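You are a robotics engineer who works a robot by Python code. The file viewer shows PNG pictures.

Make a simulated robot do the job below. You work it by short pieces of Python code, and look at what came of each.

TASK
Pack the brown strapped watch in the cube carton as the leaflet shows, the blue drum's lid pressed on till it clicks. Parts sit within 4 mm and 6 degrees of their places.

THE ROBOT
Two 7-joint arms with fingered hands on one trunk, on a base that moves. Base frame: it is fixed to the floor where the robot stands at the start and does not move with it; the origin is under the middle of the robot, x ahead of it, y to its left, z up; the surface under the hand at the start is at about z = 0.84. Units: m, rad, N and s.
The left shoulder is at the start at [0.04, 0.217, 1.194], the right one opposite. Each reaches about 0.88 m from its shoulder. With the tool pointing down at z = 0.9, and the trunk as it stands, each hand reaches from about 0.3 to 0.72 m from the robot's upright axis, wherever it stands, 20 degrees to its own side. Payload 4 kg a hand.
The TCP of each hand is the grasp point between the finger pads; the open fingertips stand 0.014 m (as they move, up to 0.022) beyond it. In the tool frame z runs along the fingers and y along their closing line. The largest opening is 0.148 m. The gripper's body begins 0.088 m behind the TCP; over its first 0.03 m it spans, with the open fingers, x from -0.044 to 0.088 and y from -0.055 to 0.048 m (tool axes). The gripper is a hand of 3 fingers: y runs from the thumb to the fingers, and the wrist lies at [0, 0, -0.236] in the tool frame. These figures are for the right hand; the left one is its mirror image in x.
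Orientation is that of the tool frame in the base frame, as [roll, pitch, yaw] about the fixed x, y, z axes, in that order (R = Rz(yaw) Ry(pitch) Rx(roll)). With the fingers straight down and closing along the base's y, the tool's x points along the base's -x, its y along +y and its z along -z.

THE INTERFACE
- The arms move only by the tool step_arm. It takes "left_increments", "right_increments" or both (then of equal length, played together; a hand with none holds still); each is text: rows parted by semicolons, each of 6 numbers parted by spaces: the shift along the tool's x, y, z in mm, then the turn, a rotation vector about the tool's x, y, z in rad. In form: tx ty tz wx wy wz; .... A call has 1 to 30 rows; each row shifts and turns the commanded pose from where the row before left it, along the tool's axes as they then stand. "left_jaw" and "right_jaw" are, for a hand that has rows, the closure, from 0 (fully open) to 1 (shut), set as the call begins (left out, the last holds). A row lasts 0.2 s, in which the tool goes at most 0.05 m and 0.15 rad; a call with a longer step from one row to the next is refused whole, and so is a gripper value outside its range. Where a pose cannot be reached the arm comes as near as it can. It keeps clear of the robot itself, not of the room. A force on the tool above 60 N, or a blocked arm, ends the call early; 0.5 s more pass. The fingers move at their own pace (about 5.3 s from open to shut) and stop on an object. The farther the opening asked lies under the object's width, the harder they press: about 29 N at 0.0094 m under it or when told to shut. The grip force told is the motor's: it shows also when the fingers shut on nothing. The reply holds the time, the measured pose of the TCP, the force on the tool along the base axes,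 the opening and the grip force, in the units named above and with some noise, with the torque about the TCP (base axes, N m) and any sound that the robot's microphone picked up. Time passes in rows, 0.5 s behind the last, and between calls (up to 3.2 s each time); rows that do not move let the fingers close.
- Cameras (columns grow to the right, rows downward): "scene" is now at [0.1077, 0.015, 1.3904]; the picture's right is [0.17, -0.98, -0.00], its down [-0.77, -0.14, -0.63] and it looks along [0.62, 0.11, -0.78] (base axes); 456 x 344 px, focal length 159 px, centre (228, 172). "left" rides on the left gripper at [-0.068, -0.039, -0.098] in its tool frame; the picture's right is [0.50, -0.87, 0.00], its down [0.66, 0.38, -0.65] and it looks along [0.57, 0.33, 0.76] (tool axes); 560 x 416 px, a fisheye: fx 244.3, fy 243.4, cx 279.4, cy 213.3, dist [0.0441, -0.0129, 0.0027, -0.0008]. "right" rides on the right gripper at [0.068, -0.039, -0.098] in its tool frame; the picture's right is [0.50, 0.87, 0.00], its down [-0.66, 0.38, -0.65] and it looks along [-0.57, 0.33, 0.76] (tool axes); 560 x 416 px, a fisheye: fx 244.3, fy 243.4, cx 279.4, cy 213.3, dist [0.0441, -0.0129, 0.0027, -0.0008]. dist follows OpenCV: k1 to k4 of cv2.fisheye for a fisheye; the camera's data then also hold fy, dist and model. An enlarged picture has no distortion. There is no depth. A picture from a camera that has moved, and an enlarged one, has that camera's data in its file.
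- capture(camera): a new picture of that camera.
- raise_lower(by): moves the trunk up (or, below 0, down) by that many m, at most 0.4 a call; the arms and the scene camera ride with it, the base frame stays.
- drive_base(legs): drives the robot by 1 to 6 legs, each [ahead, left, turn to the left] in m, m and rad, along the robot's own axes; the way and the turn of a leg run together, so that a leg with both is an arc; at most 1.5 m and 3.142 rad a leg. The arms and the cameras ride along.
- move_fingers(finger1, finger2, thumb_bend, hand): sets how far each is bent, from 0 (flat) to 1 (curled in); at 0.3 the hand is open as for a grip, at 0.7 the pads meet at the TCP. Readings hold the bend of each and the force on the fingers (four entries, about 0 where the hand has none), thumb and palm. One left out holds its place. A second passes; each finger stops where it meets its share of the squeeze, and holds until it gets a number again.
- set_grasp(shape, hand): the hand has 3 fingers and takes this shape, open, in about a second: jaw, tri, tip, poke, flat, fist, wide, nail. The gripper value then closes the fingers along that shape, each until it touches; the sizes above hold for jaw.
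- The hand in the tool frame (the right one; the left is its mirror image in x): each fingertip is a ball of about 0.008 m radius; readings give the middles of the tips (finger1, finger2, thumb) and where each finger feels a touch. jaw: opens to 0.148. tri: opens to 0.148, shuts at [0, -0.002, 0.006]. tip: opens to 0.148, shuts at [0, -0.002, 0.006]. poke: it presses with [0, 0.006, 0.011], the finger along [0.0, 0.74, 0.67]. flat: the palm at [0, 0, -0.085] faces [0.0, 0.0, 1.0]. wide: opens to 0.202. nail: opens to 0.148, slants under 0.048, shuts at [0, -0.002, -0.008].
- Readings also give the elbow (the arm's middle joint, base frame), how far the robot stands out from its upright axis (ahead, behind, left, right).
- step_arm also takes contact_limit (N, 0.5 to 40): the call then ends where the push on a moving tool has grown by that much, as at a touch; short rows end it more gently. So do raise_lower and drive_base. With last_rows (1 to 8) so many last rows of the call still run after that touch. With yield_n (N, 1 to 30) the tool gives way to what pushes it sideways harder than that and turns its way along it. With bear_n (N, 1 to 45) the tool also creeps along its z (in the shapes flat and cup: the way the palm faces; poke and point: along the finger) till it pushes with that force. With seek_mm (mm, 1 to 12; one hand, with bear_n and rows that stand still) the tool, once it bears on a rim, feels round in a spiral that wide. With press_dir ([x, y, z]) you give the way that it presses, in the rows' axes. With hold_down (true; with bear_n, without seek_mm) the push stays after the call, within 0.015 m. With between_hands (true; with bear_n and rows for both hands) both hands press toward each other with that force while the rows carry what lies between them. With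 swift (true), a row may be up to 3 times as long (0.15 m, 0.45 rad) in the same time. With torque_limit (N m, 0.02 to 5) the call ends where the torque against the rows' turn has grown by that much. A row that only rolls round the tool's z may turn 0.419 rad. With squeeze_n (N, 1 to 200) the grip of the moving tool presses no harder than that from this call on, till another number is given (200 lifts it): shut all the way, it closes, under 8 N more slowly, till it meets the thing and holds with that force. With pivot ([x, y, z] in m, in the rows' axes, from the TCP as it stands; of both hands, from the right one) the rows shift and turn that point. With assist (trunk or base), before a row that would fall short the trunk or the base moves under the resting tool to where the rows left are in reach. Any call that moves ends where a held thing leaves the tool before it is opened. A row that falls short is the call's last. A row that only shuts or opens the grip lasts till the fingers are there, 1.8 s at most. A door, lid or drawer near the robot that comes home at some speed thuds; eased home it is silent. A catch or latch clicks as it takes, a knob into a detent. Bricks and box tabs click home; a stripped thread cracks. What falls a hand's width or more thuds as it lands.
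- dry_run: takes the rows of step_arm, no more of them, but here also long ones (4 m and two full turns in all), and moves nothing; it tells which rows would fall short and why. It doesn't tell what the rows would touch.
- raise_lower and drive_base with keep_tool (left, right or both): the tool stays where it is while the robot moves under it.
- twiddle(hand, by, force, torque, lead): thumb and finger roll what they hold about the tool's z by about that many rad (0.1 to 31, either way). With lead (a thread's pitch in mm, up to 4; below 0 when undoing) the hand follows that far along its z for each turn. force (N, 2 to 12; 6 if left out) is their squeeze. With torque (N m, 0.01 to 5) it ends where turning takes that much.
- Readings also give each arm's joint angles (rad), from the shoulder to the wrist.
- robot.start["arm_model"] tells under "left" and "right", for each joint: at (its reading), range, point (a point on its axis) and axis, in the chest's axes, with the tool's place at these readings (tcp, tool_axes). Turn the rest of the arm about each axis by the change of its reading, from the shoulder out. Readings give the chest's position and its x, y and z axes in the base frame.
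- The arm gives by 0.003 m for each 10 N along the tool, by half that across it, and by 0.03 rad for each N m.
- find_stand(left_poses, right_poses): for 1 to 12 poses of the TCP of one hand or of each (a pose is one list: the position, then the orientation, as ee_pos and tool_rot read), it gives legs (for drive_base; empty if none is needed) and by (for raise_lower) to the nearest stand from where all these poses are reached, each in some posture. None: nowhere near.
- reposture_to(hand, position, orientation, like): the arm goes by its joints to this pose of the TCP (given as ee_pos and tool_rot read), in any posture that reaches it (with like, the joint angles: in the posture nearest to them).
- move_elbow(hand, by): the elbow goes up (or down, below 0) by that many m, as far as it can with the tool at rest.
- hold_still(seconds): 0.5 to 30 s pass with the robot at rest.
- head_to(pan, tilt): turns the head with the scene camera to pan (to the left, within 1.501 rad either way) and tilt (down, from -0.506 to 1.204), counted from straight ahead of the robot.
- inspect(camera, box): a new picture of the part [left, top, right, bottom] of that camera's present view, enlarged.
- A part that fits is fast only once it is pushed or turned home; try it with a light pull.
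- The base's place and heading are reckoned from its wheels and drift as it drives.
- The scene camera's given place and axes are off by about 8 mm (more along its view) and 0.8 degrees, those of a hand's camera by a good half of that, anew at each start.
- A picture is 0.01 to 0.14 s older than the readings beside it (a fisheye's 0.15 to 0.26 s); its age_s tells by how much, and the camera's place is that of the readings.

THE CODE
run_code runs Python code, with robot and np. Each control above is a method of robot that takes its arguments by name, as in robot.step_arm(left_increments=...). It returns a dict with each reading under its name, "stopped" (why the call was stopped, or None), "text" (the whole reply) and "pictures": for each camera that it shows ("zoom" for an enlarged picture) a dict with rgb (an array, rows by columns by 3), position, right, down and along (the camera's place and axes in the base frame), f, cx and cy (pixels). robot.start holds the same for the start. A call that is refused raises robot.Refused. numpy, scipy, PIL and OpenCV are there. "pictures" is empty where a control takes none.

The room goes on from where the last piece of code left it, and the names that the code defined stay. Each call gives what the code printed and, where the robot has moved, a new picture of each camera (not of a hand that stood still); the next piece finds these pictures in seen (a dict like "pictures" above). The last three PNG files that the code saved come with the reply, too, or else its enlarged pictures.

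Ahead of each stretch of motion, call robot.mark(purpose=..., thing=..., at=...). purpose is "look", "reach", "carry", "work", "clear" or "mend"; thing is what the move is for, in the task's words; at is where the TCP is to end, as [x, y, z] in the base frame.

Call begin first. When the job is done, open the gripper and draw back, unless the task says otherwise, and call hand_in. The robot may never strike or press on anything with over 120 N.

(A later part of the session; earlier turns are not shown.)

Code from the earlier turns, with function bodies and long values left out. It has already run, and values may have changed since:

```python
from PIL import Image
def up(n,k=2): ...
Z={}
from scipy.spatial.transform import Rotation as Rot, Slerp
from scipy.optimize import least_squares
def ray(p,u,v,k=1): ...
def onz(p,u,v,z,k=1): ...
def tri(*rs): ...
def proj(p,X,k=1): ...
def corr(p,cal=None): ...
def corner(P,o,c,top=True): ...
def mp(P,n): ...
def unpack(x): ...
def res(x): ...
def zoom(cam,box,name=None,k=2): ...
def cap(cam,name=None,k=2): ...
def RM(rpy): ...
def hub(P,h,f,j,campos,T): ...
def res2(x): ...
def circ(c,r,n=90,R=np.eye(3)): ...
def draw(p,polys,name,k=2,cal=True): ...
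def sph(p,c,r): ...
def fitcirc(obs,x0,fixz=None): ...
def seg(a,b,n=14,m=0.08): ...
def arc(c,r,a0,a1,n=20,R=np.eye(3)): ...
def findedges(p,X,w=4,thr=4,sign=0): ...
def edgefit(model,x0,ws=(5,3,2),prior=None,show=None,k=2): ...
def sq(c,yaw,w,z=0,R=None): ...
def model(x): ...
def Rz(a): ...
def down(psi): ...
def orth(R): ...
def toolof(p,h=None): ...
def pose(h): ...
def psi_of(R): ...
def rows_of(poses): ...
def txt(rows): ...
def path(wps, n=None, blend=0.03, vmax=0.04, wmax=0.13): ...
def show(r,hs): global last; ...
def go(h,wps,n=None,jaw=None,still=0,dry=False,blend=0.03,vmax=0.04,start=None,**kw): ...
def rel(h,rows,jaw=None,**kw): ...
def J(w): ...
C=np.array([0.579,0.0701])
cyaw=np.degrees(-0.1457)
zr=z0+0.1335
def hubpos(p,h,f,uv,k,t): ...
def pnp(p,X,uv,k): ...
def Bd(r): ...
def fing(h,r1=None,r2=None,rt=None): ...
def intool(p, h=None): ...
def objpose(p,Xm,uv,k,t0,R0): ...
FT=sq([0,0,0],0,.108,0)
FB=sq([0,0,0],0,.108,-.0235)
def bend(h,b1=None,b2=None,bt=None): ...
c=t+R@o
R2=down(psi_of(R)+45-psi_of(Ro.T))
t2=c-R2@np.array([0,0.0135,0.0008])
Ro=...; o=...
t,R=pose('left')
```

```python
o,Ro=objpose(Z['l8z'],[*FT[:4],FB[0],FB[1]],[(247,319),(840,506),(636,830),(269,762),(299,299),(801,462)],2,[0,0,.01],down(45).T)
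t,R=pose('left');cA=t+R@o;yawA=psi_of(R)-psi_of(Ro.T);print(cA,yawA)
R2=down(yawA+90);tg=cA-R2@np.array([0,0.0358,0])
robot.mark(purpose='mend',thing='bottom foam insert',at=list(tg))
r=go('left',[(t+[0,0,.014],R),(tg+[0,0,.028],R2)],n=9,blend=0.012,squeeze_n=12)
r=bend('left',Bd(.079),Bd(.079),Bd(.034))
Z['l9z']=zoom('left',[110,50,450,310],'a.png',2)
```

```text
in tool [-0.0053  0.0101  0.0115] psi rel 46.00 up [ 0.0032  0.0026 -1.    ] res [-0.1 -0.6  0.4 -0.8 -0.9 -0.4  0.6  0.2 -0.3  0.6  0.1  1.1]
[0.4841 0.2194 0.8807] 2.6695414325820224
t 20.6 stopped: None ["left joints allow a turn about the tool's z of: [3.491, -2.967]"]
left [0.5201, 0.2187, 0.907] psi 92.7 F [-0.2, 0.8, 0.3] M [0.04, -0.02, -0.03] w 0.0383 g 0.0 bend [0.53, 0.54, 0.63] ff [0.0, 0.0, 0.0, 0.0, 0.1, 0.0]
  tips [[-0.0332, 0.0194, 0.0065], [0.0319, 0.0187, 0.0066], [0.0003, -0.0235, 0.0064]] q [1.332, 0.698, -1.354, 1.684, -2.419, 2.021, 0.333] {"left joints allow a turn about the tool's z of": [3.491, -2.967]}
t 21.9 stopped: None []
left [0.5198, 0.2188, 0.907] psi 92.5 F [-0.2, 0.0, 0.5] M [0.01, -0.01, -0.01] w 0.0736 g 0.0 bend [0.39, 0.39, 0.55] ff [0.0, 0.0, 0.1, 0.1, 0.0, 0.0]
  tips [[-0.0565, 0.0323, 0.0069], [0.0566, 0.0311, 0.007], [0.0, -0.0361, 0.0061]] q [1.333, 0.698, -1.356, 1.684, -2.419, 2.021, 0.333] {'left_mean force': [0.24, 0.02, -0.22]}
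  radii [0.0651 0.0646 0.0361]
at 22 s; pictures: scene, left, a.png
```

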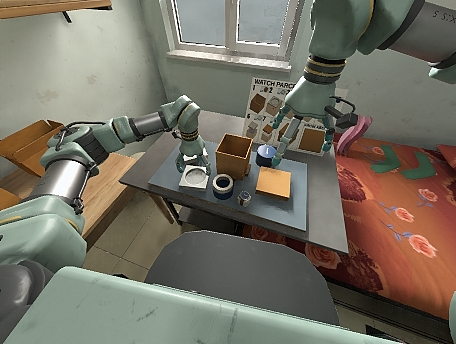

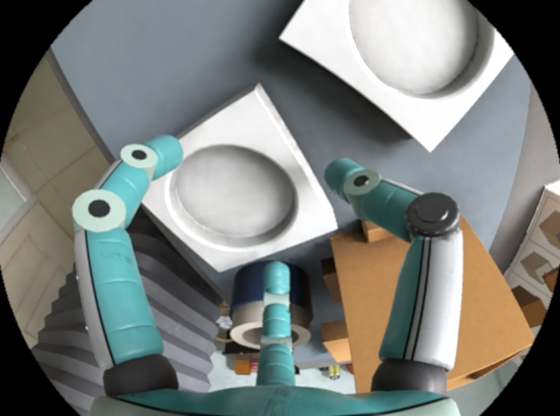

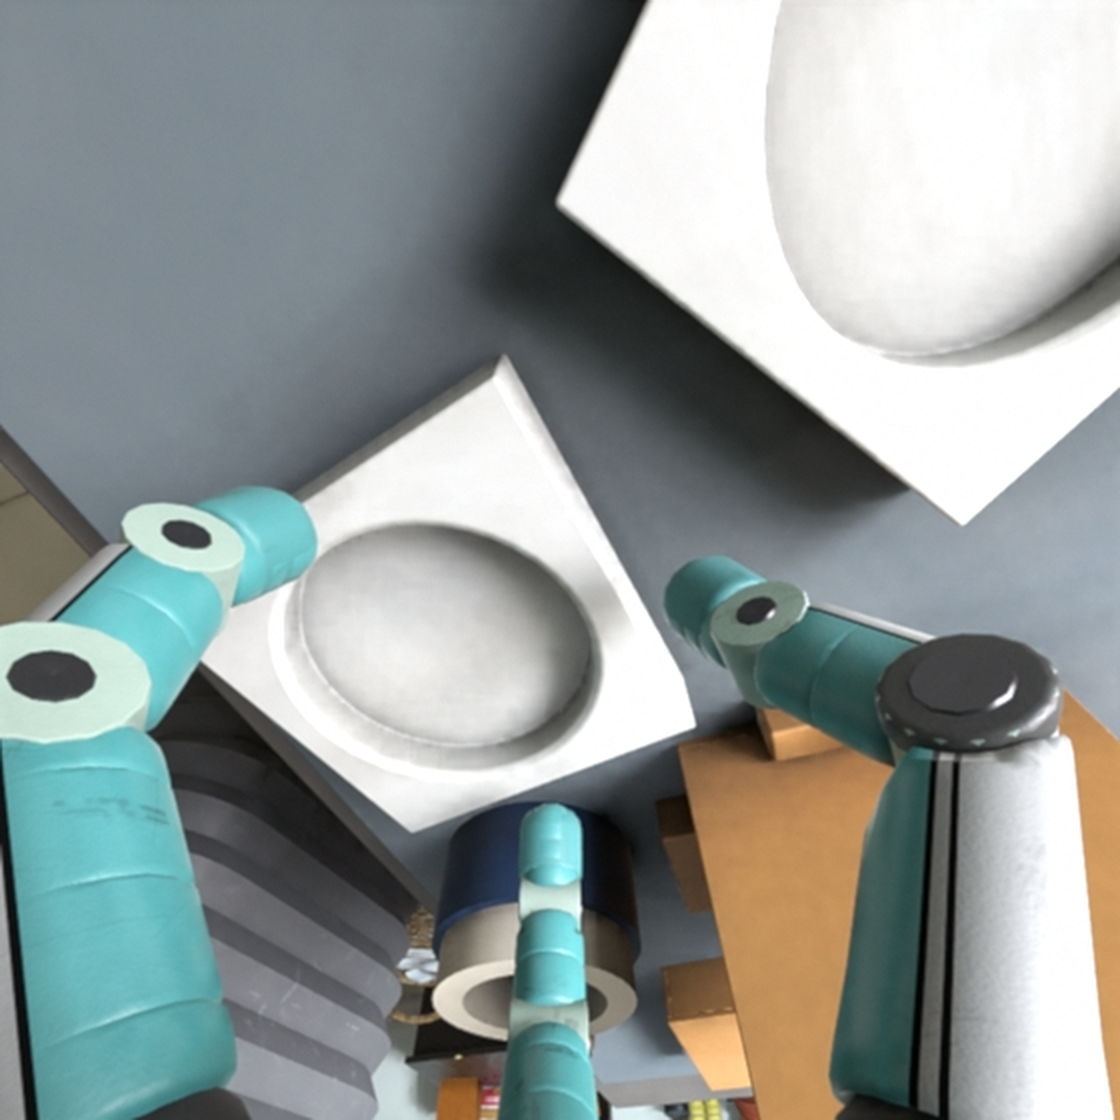

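```python
o,Ro=objpose(Z['l9z'],[FT[0],FT[1],FT[2],FB[0],FB[1]],[(493,380),(696,726),(412,832),(504,353),(684,676)],2,[0,0.035,.026],down(90).T)
t,R=pose('left');cA=t+R@o;yawA=psi_of(R)-psi_of(Ro.T);print(cA,yawA)
R2=down(yawA+90);tg=cA-R2@np.array([0,0.0358,0]);print(t,tg)
robot.mark(purpose='reach',thing='bottom foam insert',at=list(tg))
r=go('left',[(tg,R2)],n=7,contact_limit=2.5)
Z['l10z']=zoom('left',[110,50,450,310],'a.png',2)
Z['s10']=zoom('scene',[160,140,230,195],'b.png',2.5)
```

```text
in tool [0.0009 0.0363 0.0274] psi rel 89.91 up [ 0.019   0.0082 -0.9998] res [ 0.9 -0.5 -0.   0.8  1.1 -0.4 -1.1 -0.1 -0.9  0.4]
[0.4832 0.2186 0.8804] 2.792907577822561
[0.5194 0.2212 0.9078] [0.519  0.2203 0.8804]
t 23.9 stopped: None ["left joints allow a turn about the tool's z of: [3.665, -2.967]"]
left [0.5208, 0.217, 0.8797] psi 92.7 F [-0.3, -0.2, -0.1] M [-0.03, 0.0, 0.02] w 0.0864 g 0.0 bend [0.31, 0.31, 0.55] ff [0.1, 0.1, 0.0, 0.1, 0.0, 0.1]
  tips [[-0.0698, 0.0401, 0.0061], [0.0701, 0.0398, 0.0063], [0.0002, -0.0325, 0.0053]] q [1.279, 0.689, -1.36, 1.67, -2.438, 1.969, 0.351] {"left joints allow a turn about the tool's z of": [3.665, -2.967]}
at 24 s; pictures: scene, left, a.png, b.png
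```

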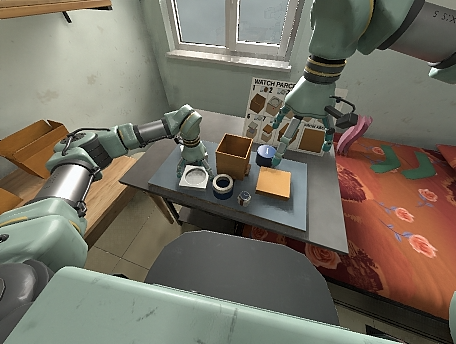

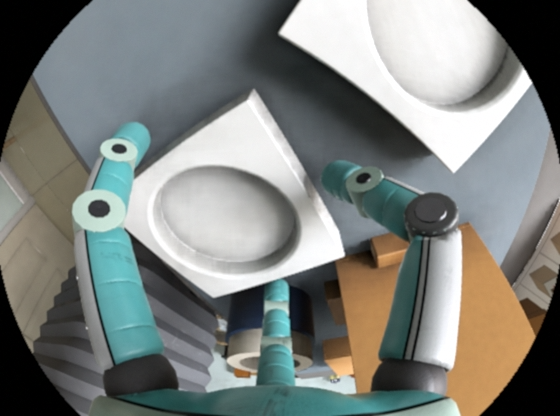

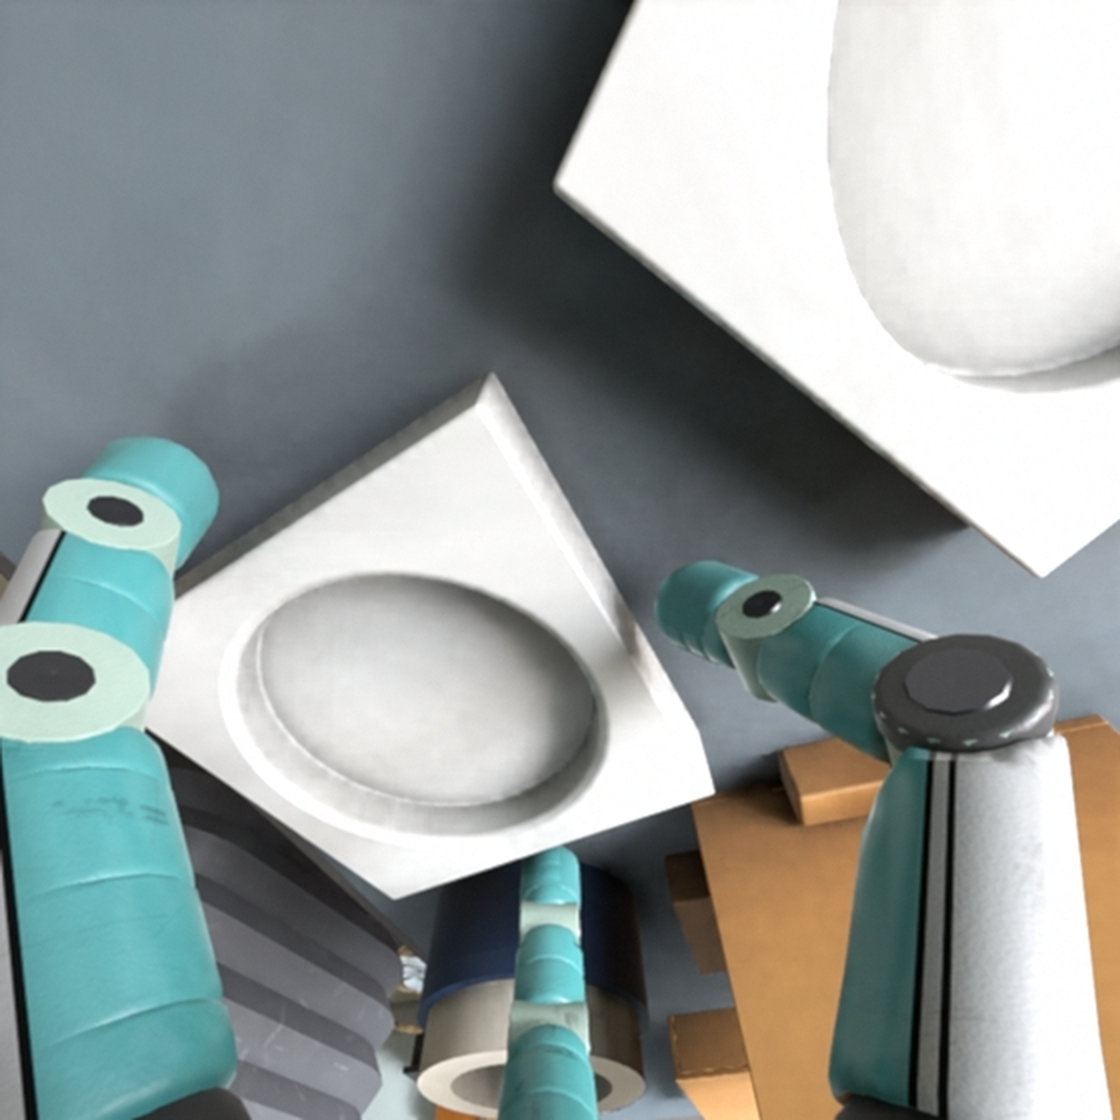

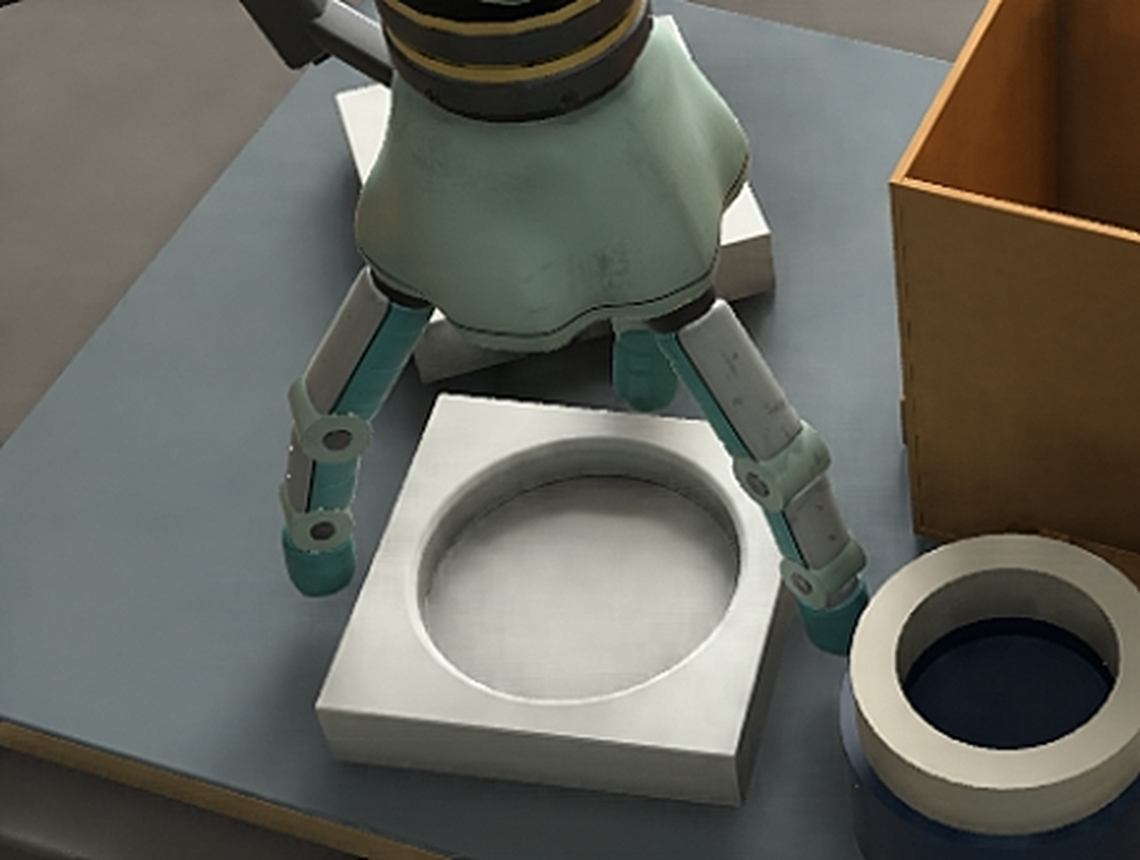

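```python
o,Ro=objpose(Z['l10z'],[FT[0],FT[1],FT[2],FB[0],FB[1]],[(475,404),(715,793),(396,900),(492,371),(697,728)],2,[0,0.035,.0],down(90).T)
r=fing('left',.062,.062,.021)
Z['l11z']=zoom('left',[110,50,450,310],'a.png',2)
```

```text
in tool [-0.0005  0.0358  0.0015] psi rel 89.73 up [ 0.0005  0.0002 -1.    ] res [ 1.2 -0.1 -0.3 -0.9 -0.3 -0.6 -1.8  0.1  1.1  1.5]
t 25.3 stopped: None []
left [0.5209, 0.2169, 0.8797] psi 92.6 F [-0.3, 0.2, 0.3] M [0.02, 0.03, -0.01] w 0.0683 g 0.7 bend [0.36, 0.36, 0.63] ff [1.1, 1.0, 0.0, 0.0, 0.2, 0.1]
  tips [[-0.0617, 0.0344, 0.006], [0.0604, 0.0347, 0.0065], [0.0001, -0.0214, 0.006]] q [1.279, 0.689, -1.36, 1.669, -2.438, 1.969, 0.351] {'left_mean force': [0.05, 0.1, -0.18], 'left_touch': [[-0.0554, 0.035, 0.0059], [0.0532, 0.0346, 0.0056], None]}
  radii [0.0706 0.0697 0.0214]
at 25 s; pictures: scene, left, a.png
```

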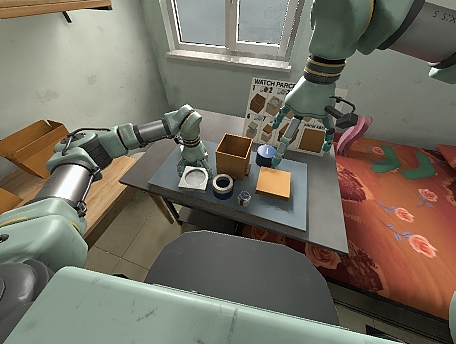

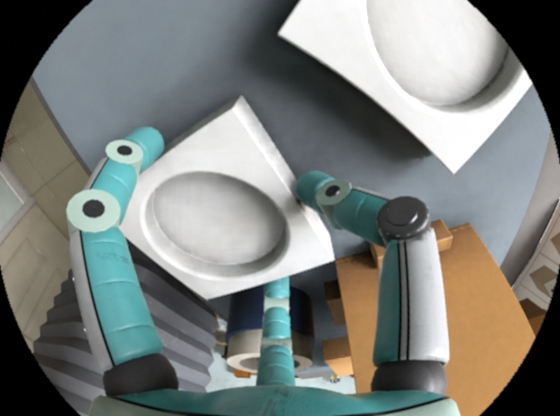

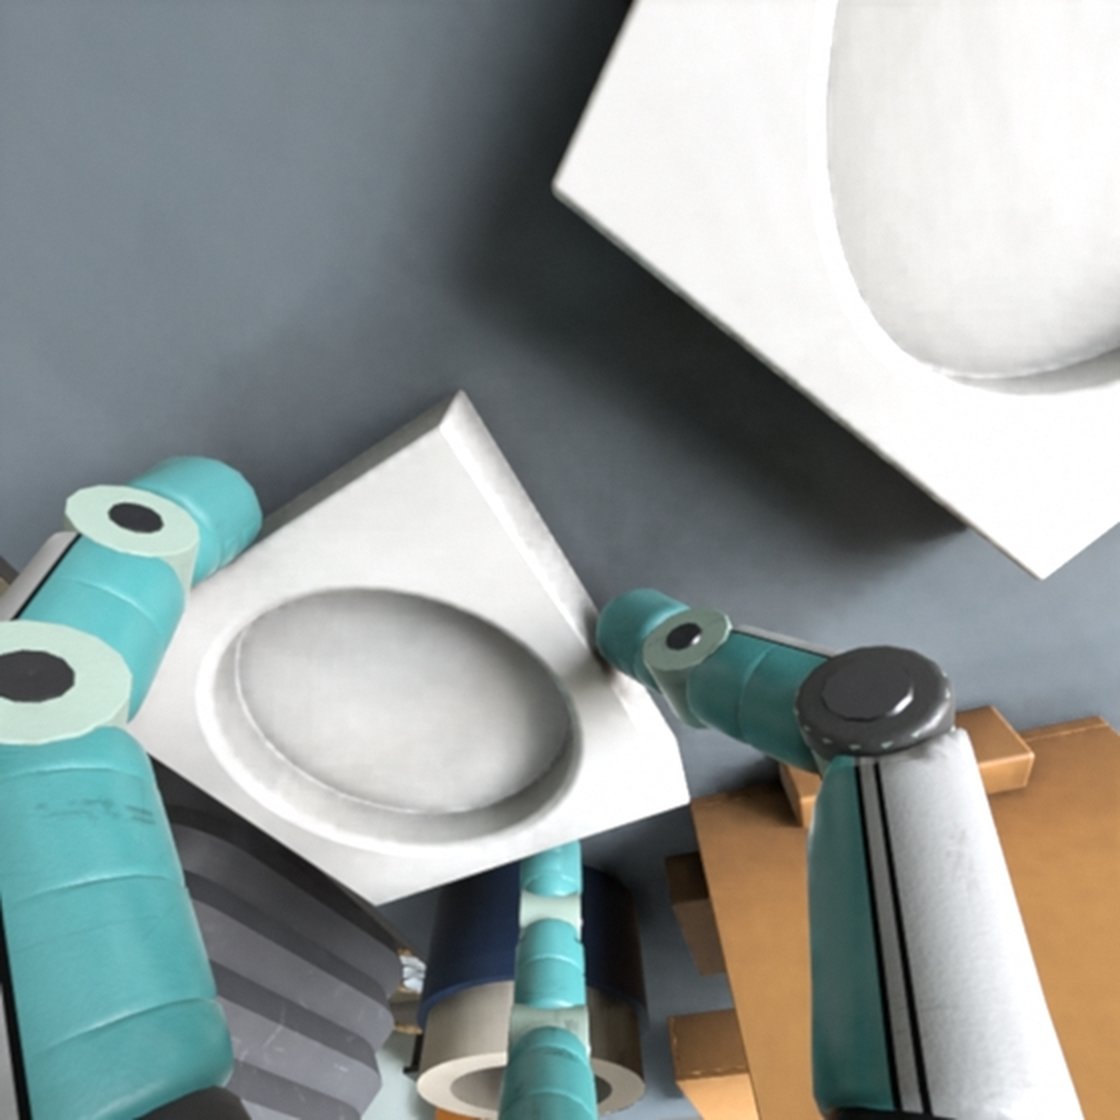

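```python
r=fing('left',.055,.055,.018)
```

```text
t 26.6 stopped: None []
left [0.521, 0.2169, 0.88] psi 92.7 F [0.0, -0.2, 1.3] M [-0.09, -0.02, 0.02] w 0.066 g 6.4 bend [0.36, 0.37, 0.66] ff [4.1, 4.4, 0.0, 0.0, 3.9, 0.0]
  tips [[-0.0618, 0.0353, 0.006], [0.0608, 0.0344, 0.0074], [-0.0004, -0.0177, 0.007]] q [1.279, 0.691, -1.358, 1.67, -2.438, 1.969, 0.353] {'left_mean force': [0.16, 0.17, 0.17], 'left_touch': [[-0.0554, 0.0353, 0.0066], [0.0541, 0.0343, 0.0075], [-0.0005, -0.0117, 0.0066]]}
  radii [0.0712 0.0699 0.0177]
at 27 s; pictures: scene
```

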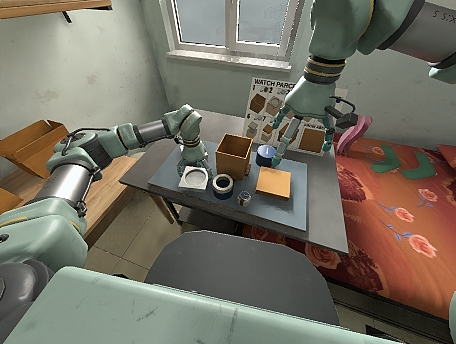

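```python
t,R=pose('left')
R2=down(cyaw+90);tg=np.array([*C,1.028])-R2@np.array([-0.0005,0.043,0])
robot.mark(purpose='carry',thing='bottom foam insert',at=[tg[0],tg[1],1.007])
r=go('left',[([t[0],t[1],.92],R),([t[0]+.02,t[1],1.05],down(88)),([tg[0],tg[1],1.05],R2),(tg,R2)],n=16,blend=0.03)
Z['l12z']=zoom('left',[110,50,450,310],'a.png',2)
Z['s12']=zoom('scene',[205,112,265,168],'b.png',2.5)
```

```text
t 30.9 stopped: None ["left joints allow a turn about the tool's z of: [2.967, -3.316]"]
left [0.6216, 0.0599, 1.0269] psi 81.7 F [-0.1, -1.0, 0.0] M [0.05, -0.01, -0.01] w 0.066 g 6.0 bend [0.36, 0.37, 0.66] ff [4.1, 4.5, 0.0, 0.1, 3.5, 0.0]
  tips [[-0.0618, 0.0353, 0.006], [0.0605, 0.0348, 0.0067], [-0.0004, -0.0177, 0.007]] q [1.649, 0.138, -1.47, 0.946, -2.311, 2.117, -0.059] {'left_touch': [[-0.0559, 0.0344, 0.0066], [0.0534, 0.0353, 0.0075], [0.0002, -0.0117, 0.0072]], "left joints allow a turn about the tool's z of": [2.967, -3.316]}
at 31 s; pictures: scene, left, a.png, b.png
```

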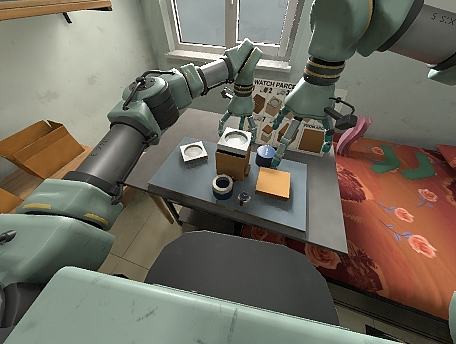

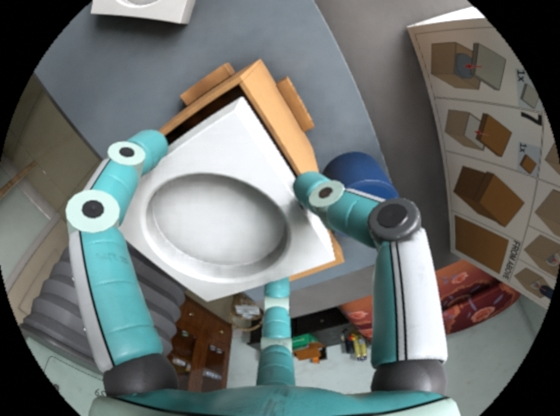

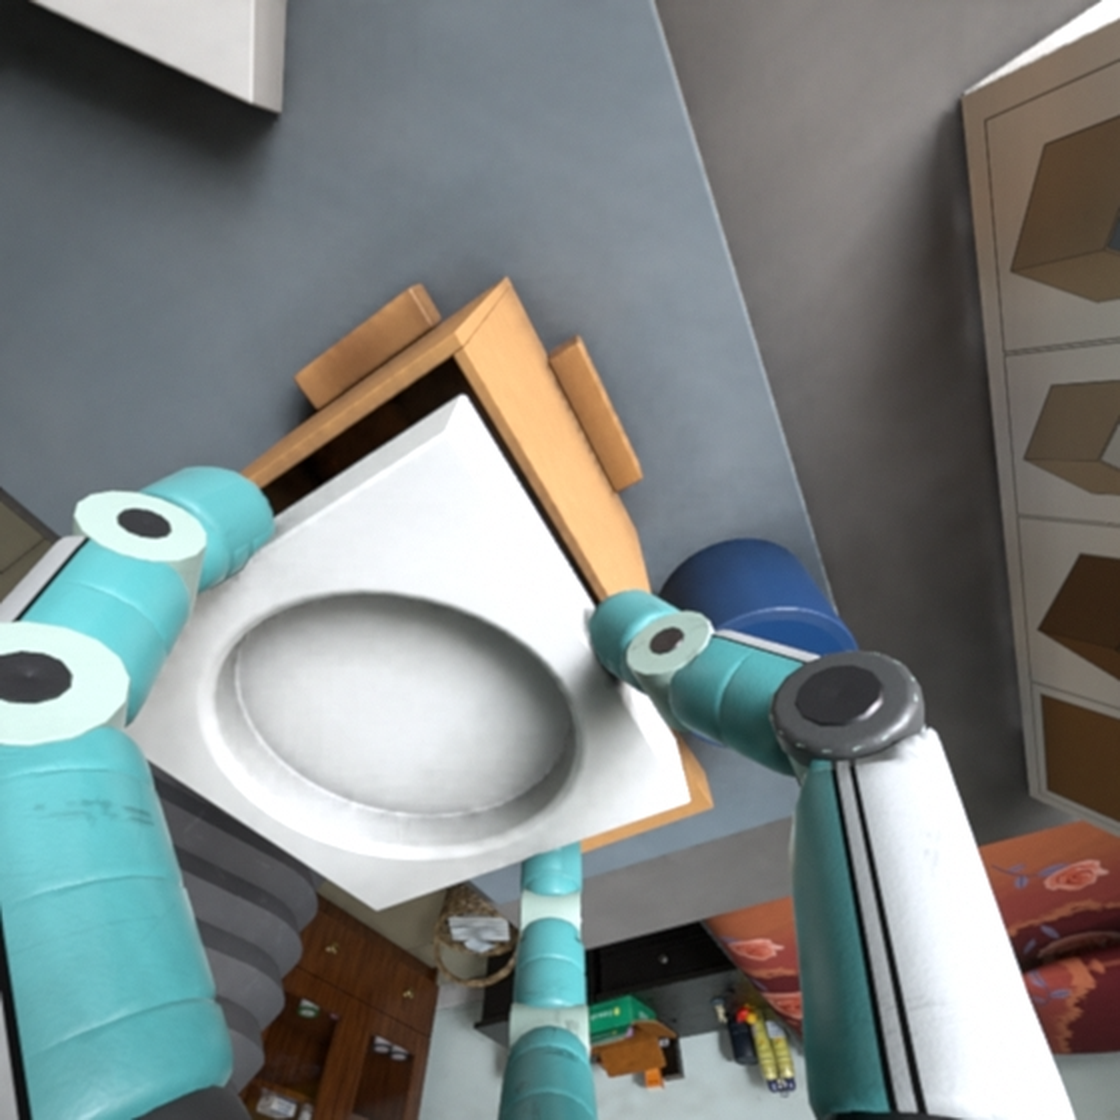

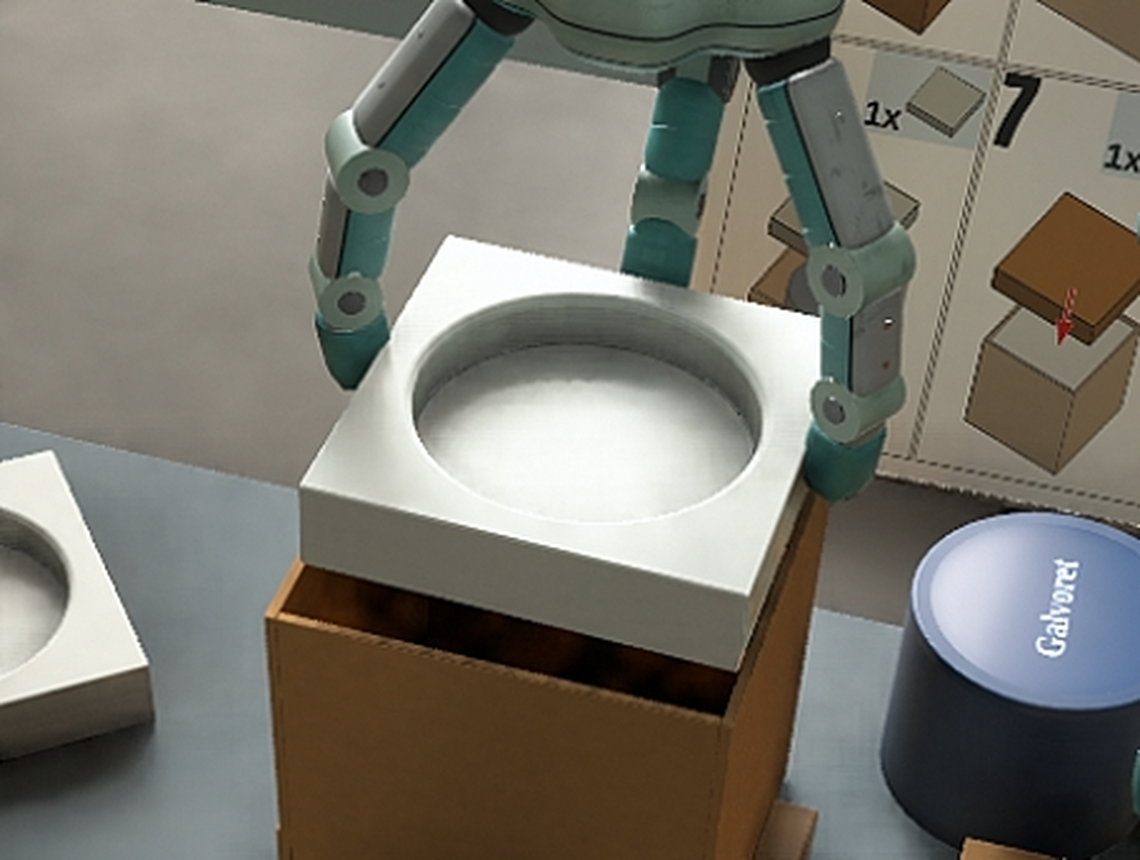

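```python
CO=sq([0,0,0],0,.1178,0);CI=sq([0,0,0],0,.1124,0);CB=sq([0,0,0],0,.1178,-.1335)
def xf(x,X,R0=np.eye(3)): return np.array(X)@(Rot.from_rotvec(x[3:6]).as_matrix()@R0).T+x[:3]
def relfit(views,x0,R0=np.eye(3)):
    # views: (pic,k,carton pts,uv,obj pts,uv). object pose in the carton frame (origin mid rim)
    Rc=Rz(np.radians(cyaw));c0=np.array([*C,zr])
    def r(x):
        o=[]
        for i,(p,k,Xc,uc,Xo,uo) in enumerate(views):
            e=x[6+6*i:12+6*i];W=lambda X:xf(e,X,Rc)+c0;q=corr(p)
            o+=[(proj(q,W(Xc),k)-np.array(uc)).ravel()/1.5,(proj(q,W(xf(x,Xo,R0)),k)-np.array(uo)).ravel()/1.5]
            o.append(e/(np.array([.001]*3+[.004]*3) if p['cam']=='scene' else np.array([.004]*3+[.008]*3)))
        return np.concatenate(o)
    s=least_squares(r,np.r_[x0,np.zeros(3+6*len(views))],x_scale=.001)
    sd=np.sqrt(np.diag(np.linalg.pinv(s.jac.T@s.jac)))
    print('obj in carton',s.x[:6],'sd',sd[:6]);print(' cams',s.x[6:].reshape(-1,6));print(' res',np.round(s.fun,1));return s.x[:6]
x=relfit([(Z['l12z'],2,[CI[0],CO[1],CB[0]],[(453,356),(713,808),(507,276)],[FB[0],FT[1],FT[2],FB[1]],[(464,393),(691,803),(377,911),(675,735)]),
(Z['s12'],2.5,[CO[3],CO[2],CI[3]],[(265,617),(729,724),(280,611)],[FT[0],FT[2],FT[3],FB[2],FB[3]],[(448,235),(750,596),(299,483),(738,672),(302,560)])],[0,0,.035])
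Z['leafL']=zoom('left',[500,170,560,330],'a.png',2)
Image.open('a.png').rotate(90).save('a.png')
```

```text
obj in carton [ 0.0066 -0.0037  0.0243  0.1308  0.0784  0.0168] sd [0.0002 0.0002 0.0003 0.0047 0.0044 0.0027]
 cams [[-0.0006  0.0038  0.023  -0.0031 -0.0233 -0.0374]
 [ 0.0007  0.0003  0.0037 -0.0316 -0.0128  0.0087]]
 res [ -1.5  10.1 -14.2 -20.2   8.7  -1.7  -0.8  -6.1   8.5   2.9  -2.2  10.6   3.8   2.1  -0.1   1.    5.8  -0.4  -2.9  -4.7  -0.7  -2.8   4.1  -8.7  -1.2  -2.2
  -3.7   4.8   1.    8.2   5.9  -2.6  -4.9   7.2  -0.9  -2.7   0.7   0.3   3.7  -7.9  -3.2   2.2]
at 31 s; pictures: a.png
```

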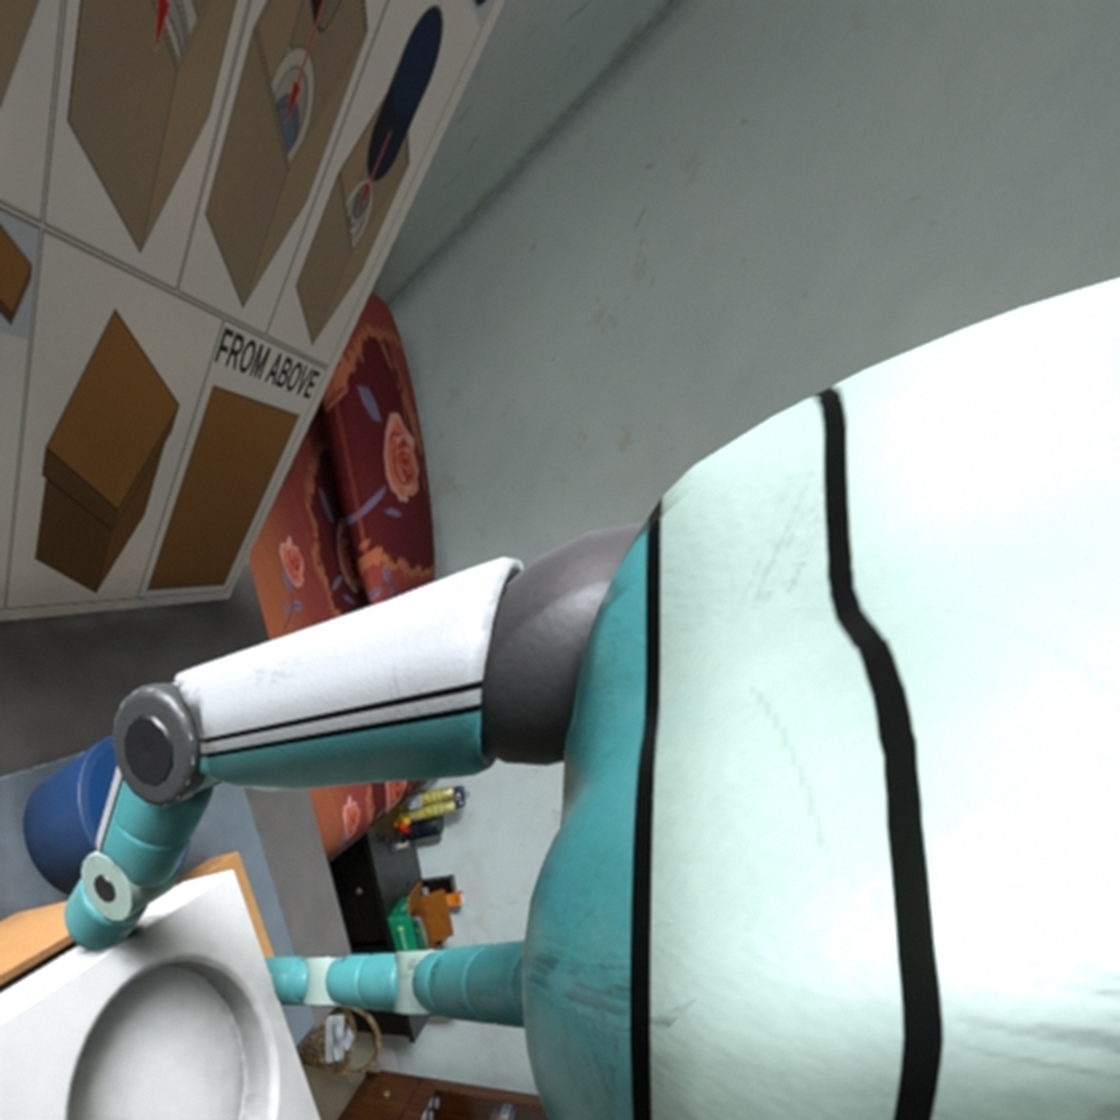

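```python
Wc=lambda X:np.array(X)@Rz(np.radians(cyaw)).T+np.array([*C,zr])
draw(Z['l12z'],[Wc(CO),Wc(CI),Wc(CB),Wc(FT+[0,0,.035]),Wc(FB+[0,0,.035])],'a.png',2)
draw(Z['s12'],[Wc(CO),Wc(CI),Wc(CB),Wc(FT+[0,0,.035]),Wc(FB+[0,0,.035])],'b.png',2.5)
print(pose('left'),Z['s12']['position'],Z['s12']['along'],last['chest position'],last['chest axes'])
```

```text
(array([0.6208, 0.062 , 1.0275]), array([[-0.1435, -0.9897,  0.0013],
       [-0.9896,  0.1435,  0.011 ],
       [-0.0111,  0.0002, -0.9999]])) [0.109  0.0139 1.3926] [ 0.6191  0.1106 -0.7775] [0.0047, -0.0003, 1.1953] [[1.0, 0.0, -0.0053], [0.0, 1.0, 0.0004], [0.0053, -0.0004, 1.0]]
at 31 s; pictures: a.png, b.png
```

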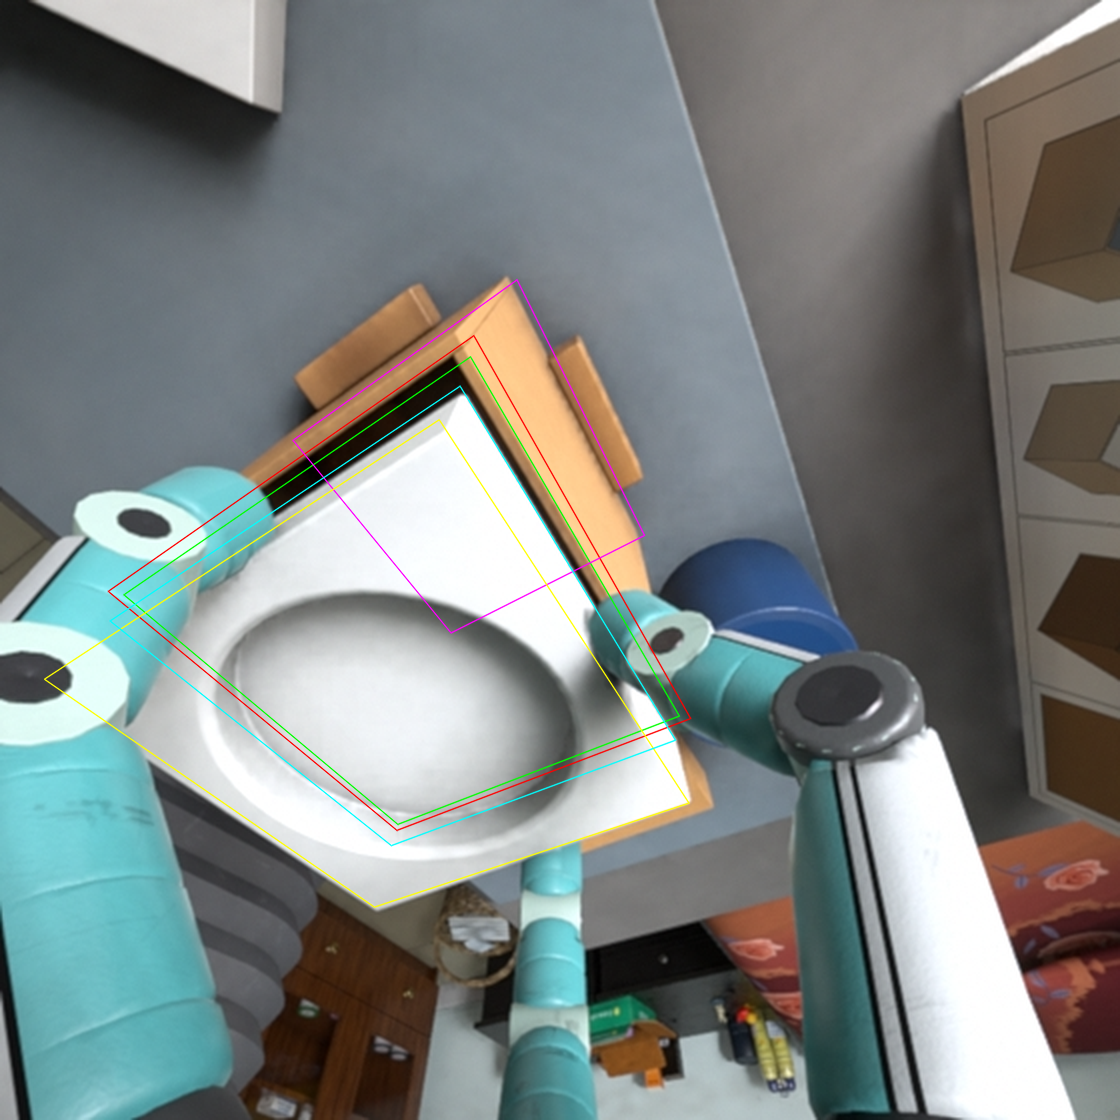

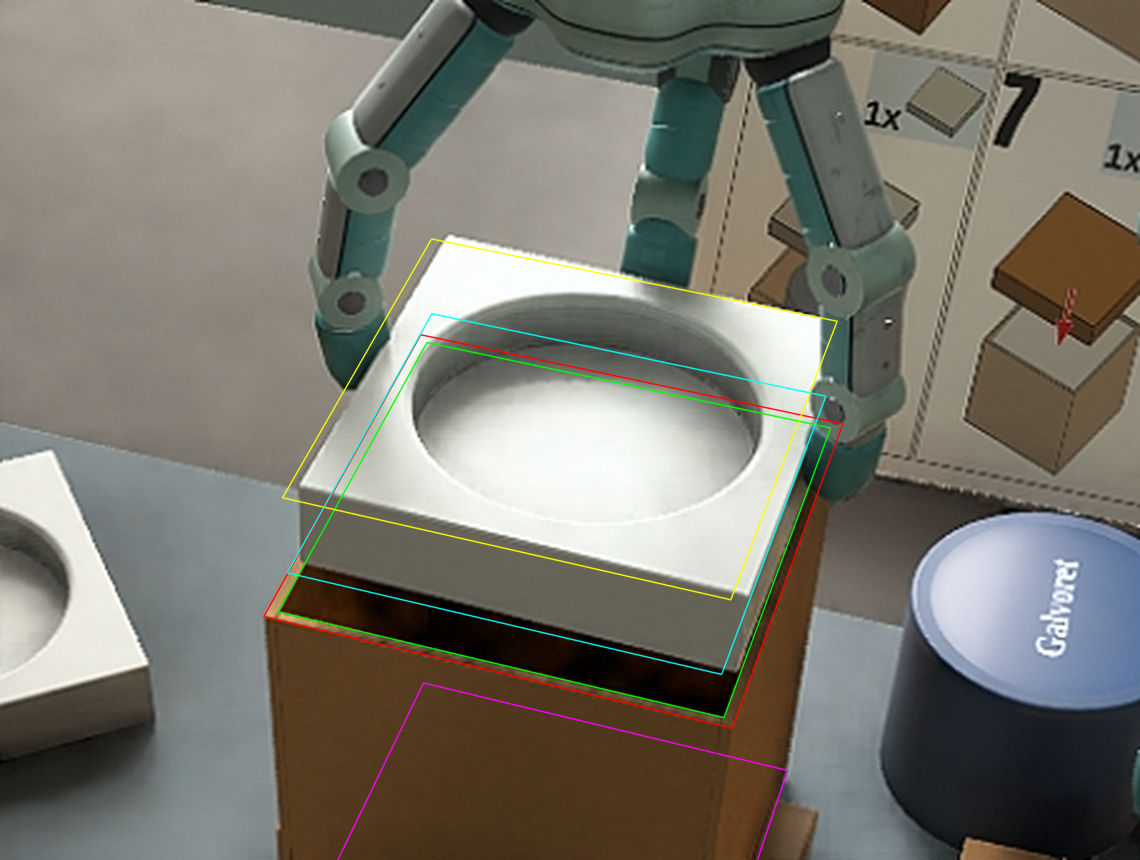

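```python
x=relfit([(Z['l12z'],2,[CI[0],CO[0],CB[0],CB[1]],[(453,356),(455,333),(507,276),(637,531)],[FB[0],FT[0],FT[1],FT[2],FB[1]],[(464,393),(445,427),(691,803),(377,911),(675,735)]),
(Z['s12'],2.5,[CO[3],CO[2],CI[3]],[(265,617),(731,727),(280,611)],[FT[0],FT[2],FT[3],FB[2],FB[3]],[(448,235),(750,596),(299,485),(738,672),(302,561)])],[0,0,.035])
```

```text
obj in carton [ 0.003  -0.0033  0.0348  0.0199  0.021  -0.0021] sd [0.0003 0.0002 0.0004 0.0048 0.0045 0.0027]
 cams [[-0.0022  0.0023  0.0011  0.0051 -0.0011  0.0013]
 [-0.0001 -0.0003  0.0001  0.0013 -0.0009  0.0003]]
 res [-0.2 -0.9  0.4  0.1 -0.2 -0.1  0.3  1.5 -1.4 -0.8  0.8  1.  -0.  -1.6  0.3 -0.5  0.2  2.  -0.5  0.6  0.3  0.6 -0.1  0.2 -0.4 -0.5  1.4  0.8 -0.9  0.3  0.3
  0.  -0.8 -0.5  1.1  0.3 -1.1 -0.8  0.3  0.5 -0.1 -0.3  0.1  0.3 -0.2  0.1]
at 31 s; pictures: none, as the robot has not moved
```

```python
def correct(h,x,goal,rotgain=1):
    # move the held object from pose x (carton frame) to position goal, level
    Rc=Rz(np.radians(cyaw));t,R=pose(h);c=Wc(x[:3]);dR=Rot.from_rotvec(-rotgain*Rc@x[3:6]).as_matrix()
    return Wc(goal)+dR@(t-c),dR@R
r=go('left',[correct('left',x,[0,0,.0265],0.8)],n=3)
Z['l13z']=zoom('left',[110,50,450,310],'a.png',2)
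Z['s13']=zoom('scene',[205,112,265,168],'b.png',2.5)
```

```text
t 31.8 stopped: None ["left joints allow a turn about the tool's z of: [2.967, -3.316]"]
left [0.6196, 0.0647, 1.0183] psi 81.9 F [0.3, -0.1, -0.2] M [0.03, -0.04, 0.01] w 0.066 g 5.7 bend [0.36, 0.37, 0.66] ff [4.1, 4.5, 0.0, 0.0, 3.5, 0.0]
  tips [[-0.0618, 0.0353, 0.006], [0.0605, 0.0348, 0.0067], [-0.0004, -0.0177, 0.007]] q [1.625, 0.175, -1.447, 1.012, -2.314, 2.091, -0.017] {'left_touch': [[-0.0551, 0.0356, 0.0062], [0.0538, 0.0349, 0.007], [0.0006, -0.0122, 0.0062]], "left joints allow a turn about the tool's z of": [2.967, -3.316]}
at 32 s; pictures: scene, left, a.png, b.png
```

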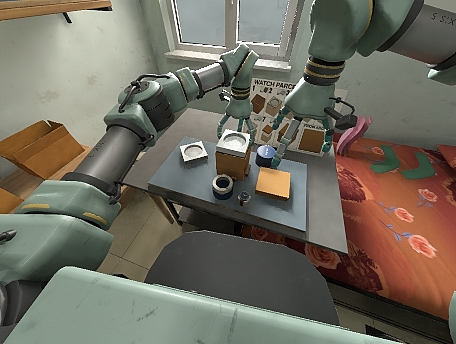

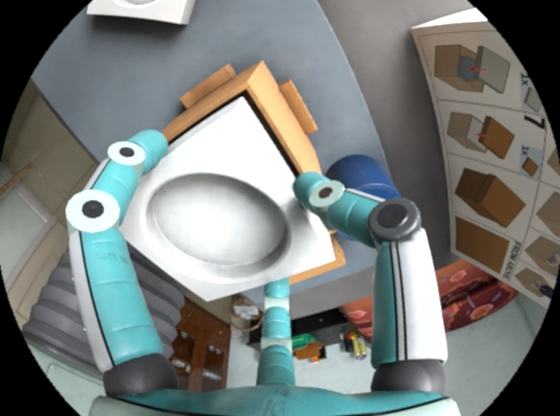

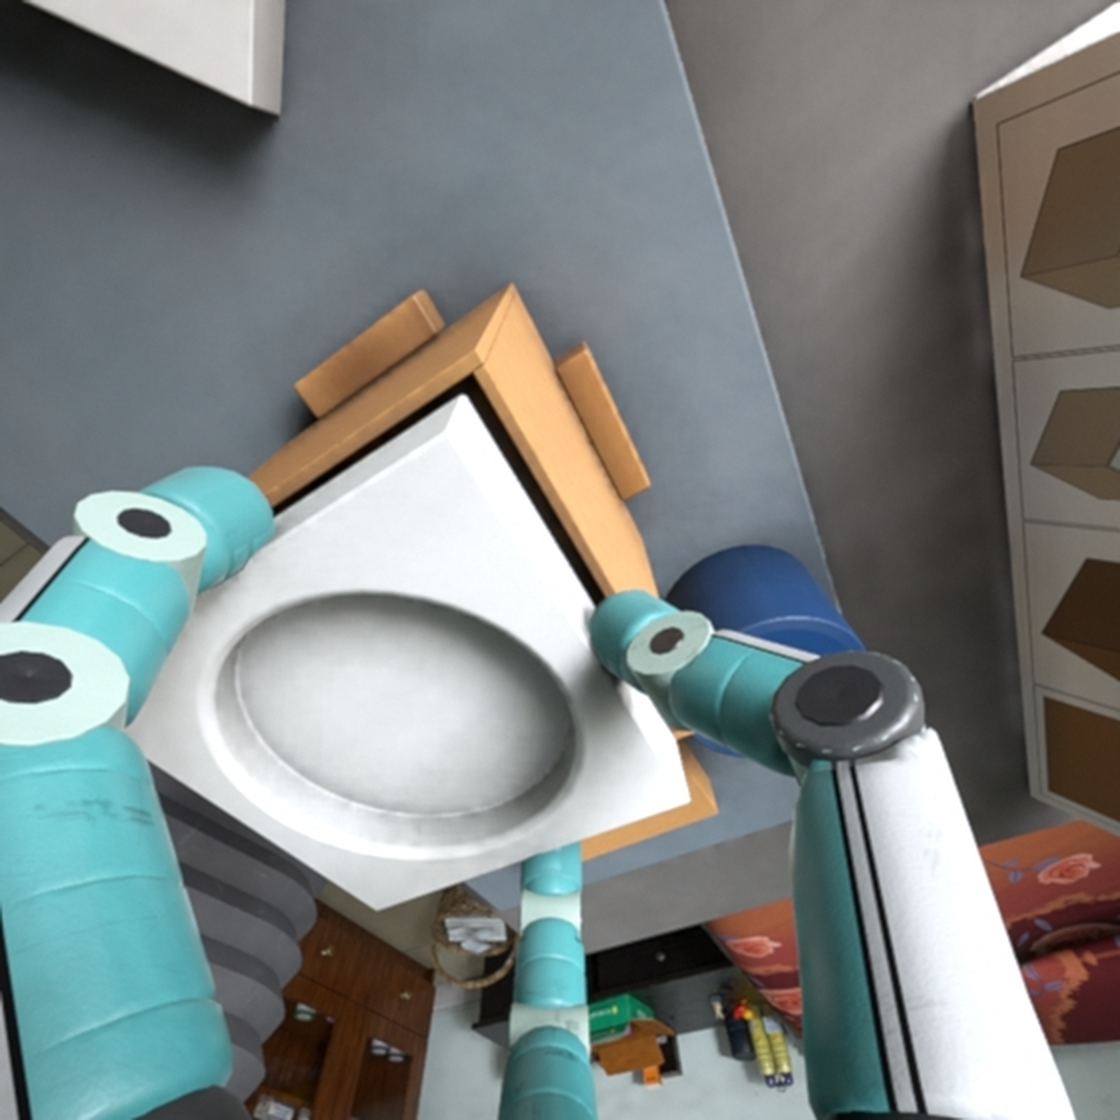

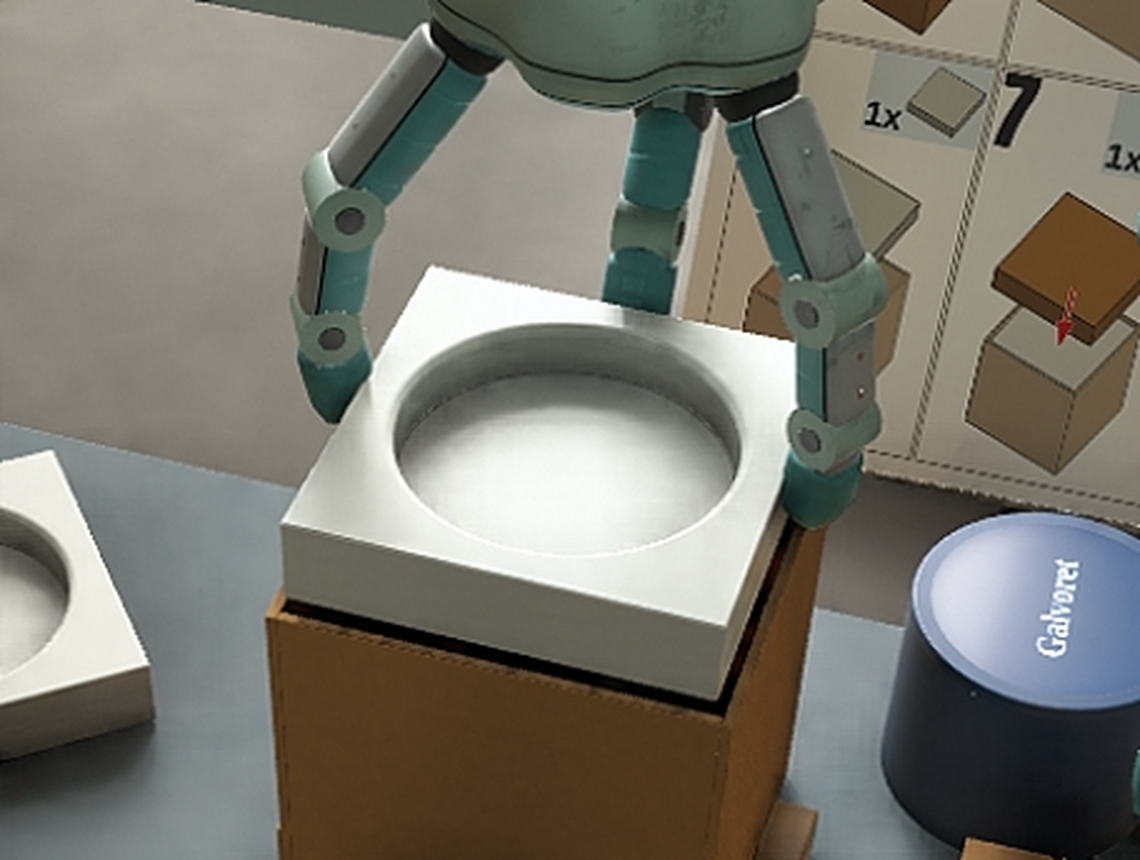

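```python
t,R=pose('left')
r=go('left',[(t+[0,-0.0004,-0.012],R)],n=4,contact_limit=2.5)
Z['s14']=zoom('scene',[205,112,265,168],'b.png',2.5)
```

```text
t 33.1 stopped: None ["left joints allow a turn about the tool's z of: [3.142, -3.142]"]
left [0.6202, 0.0635, 1.0066] psi 81.8 F [-0.5, 1.3, -0.5] M [-0.01, 0.02, -0.03] w 0.066 g 5.8 bend [0.36, 0.37, 0.66] ff [3.9, 4.3, 0.0, 0.0, 3.5, 0.0]
  tips [[-0.0618, 0.0353, 0.006], [0.0605, 0.0348, 0.0067], [-0.0004, -0.0177, 0.007]] q [1.592, 0.176, -1.414, 1.021, -2.361, 2.101, -0.021] {'left_touch': [[-0.0556, 0.0354, 0.0058], [0.054, 0.0353, 0.0075], [-0.0003, -0.0123, 0.0074]], "left joints allow a turn about the tool's z of": [3.142, -3.142]}
at 33 s; pictures: scene, left, b.png
```

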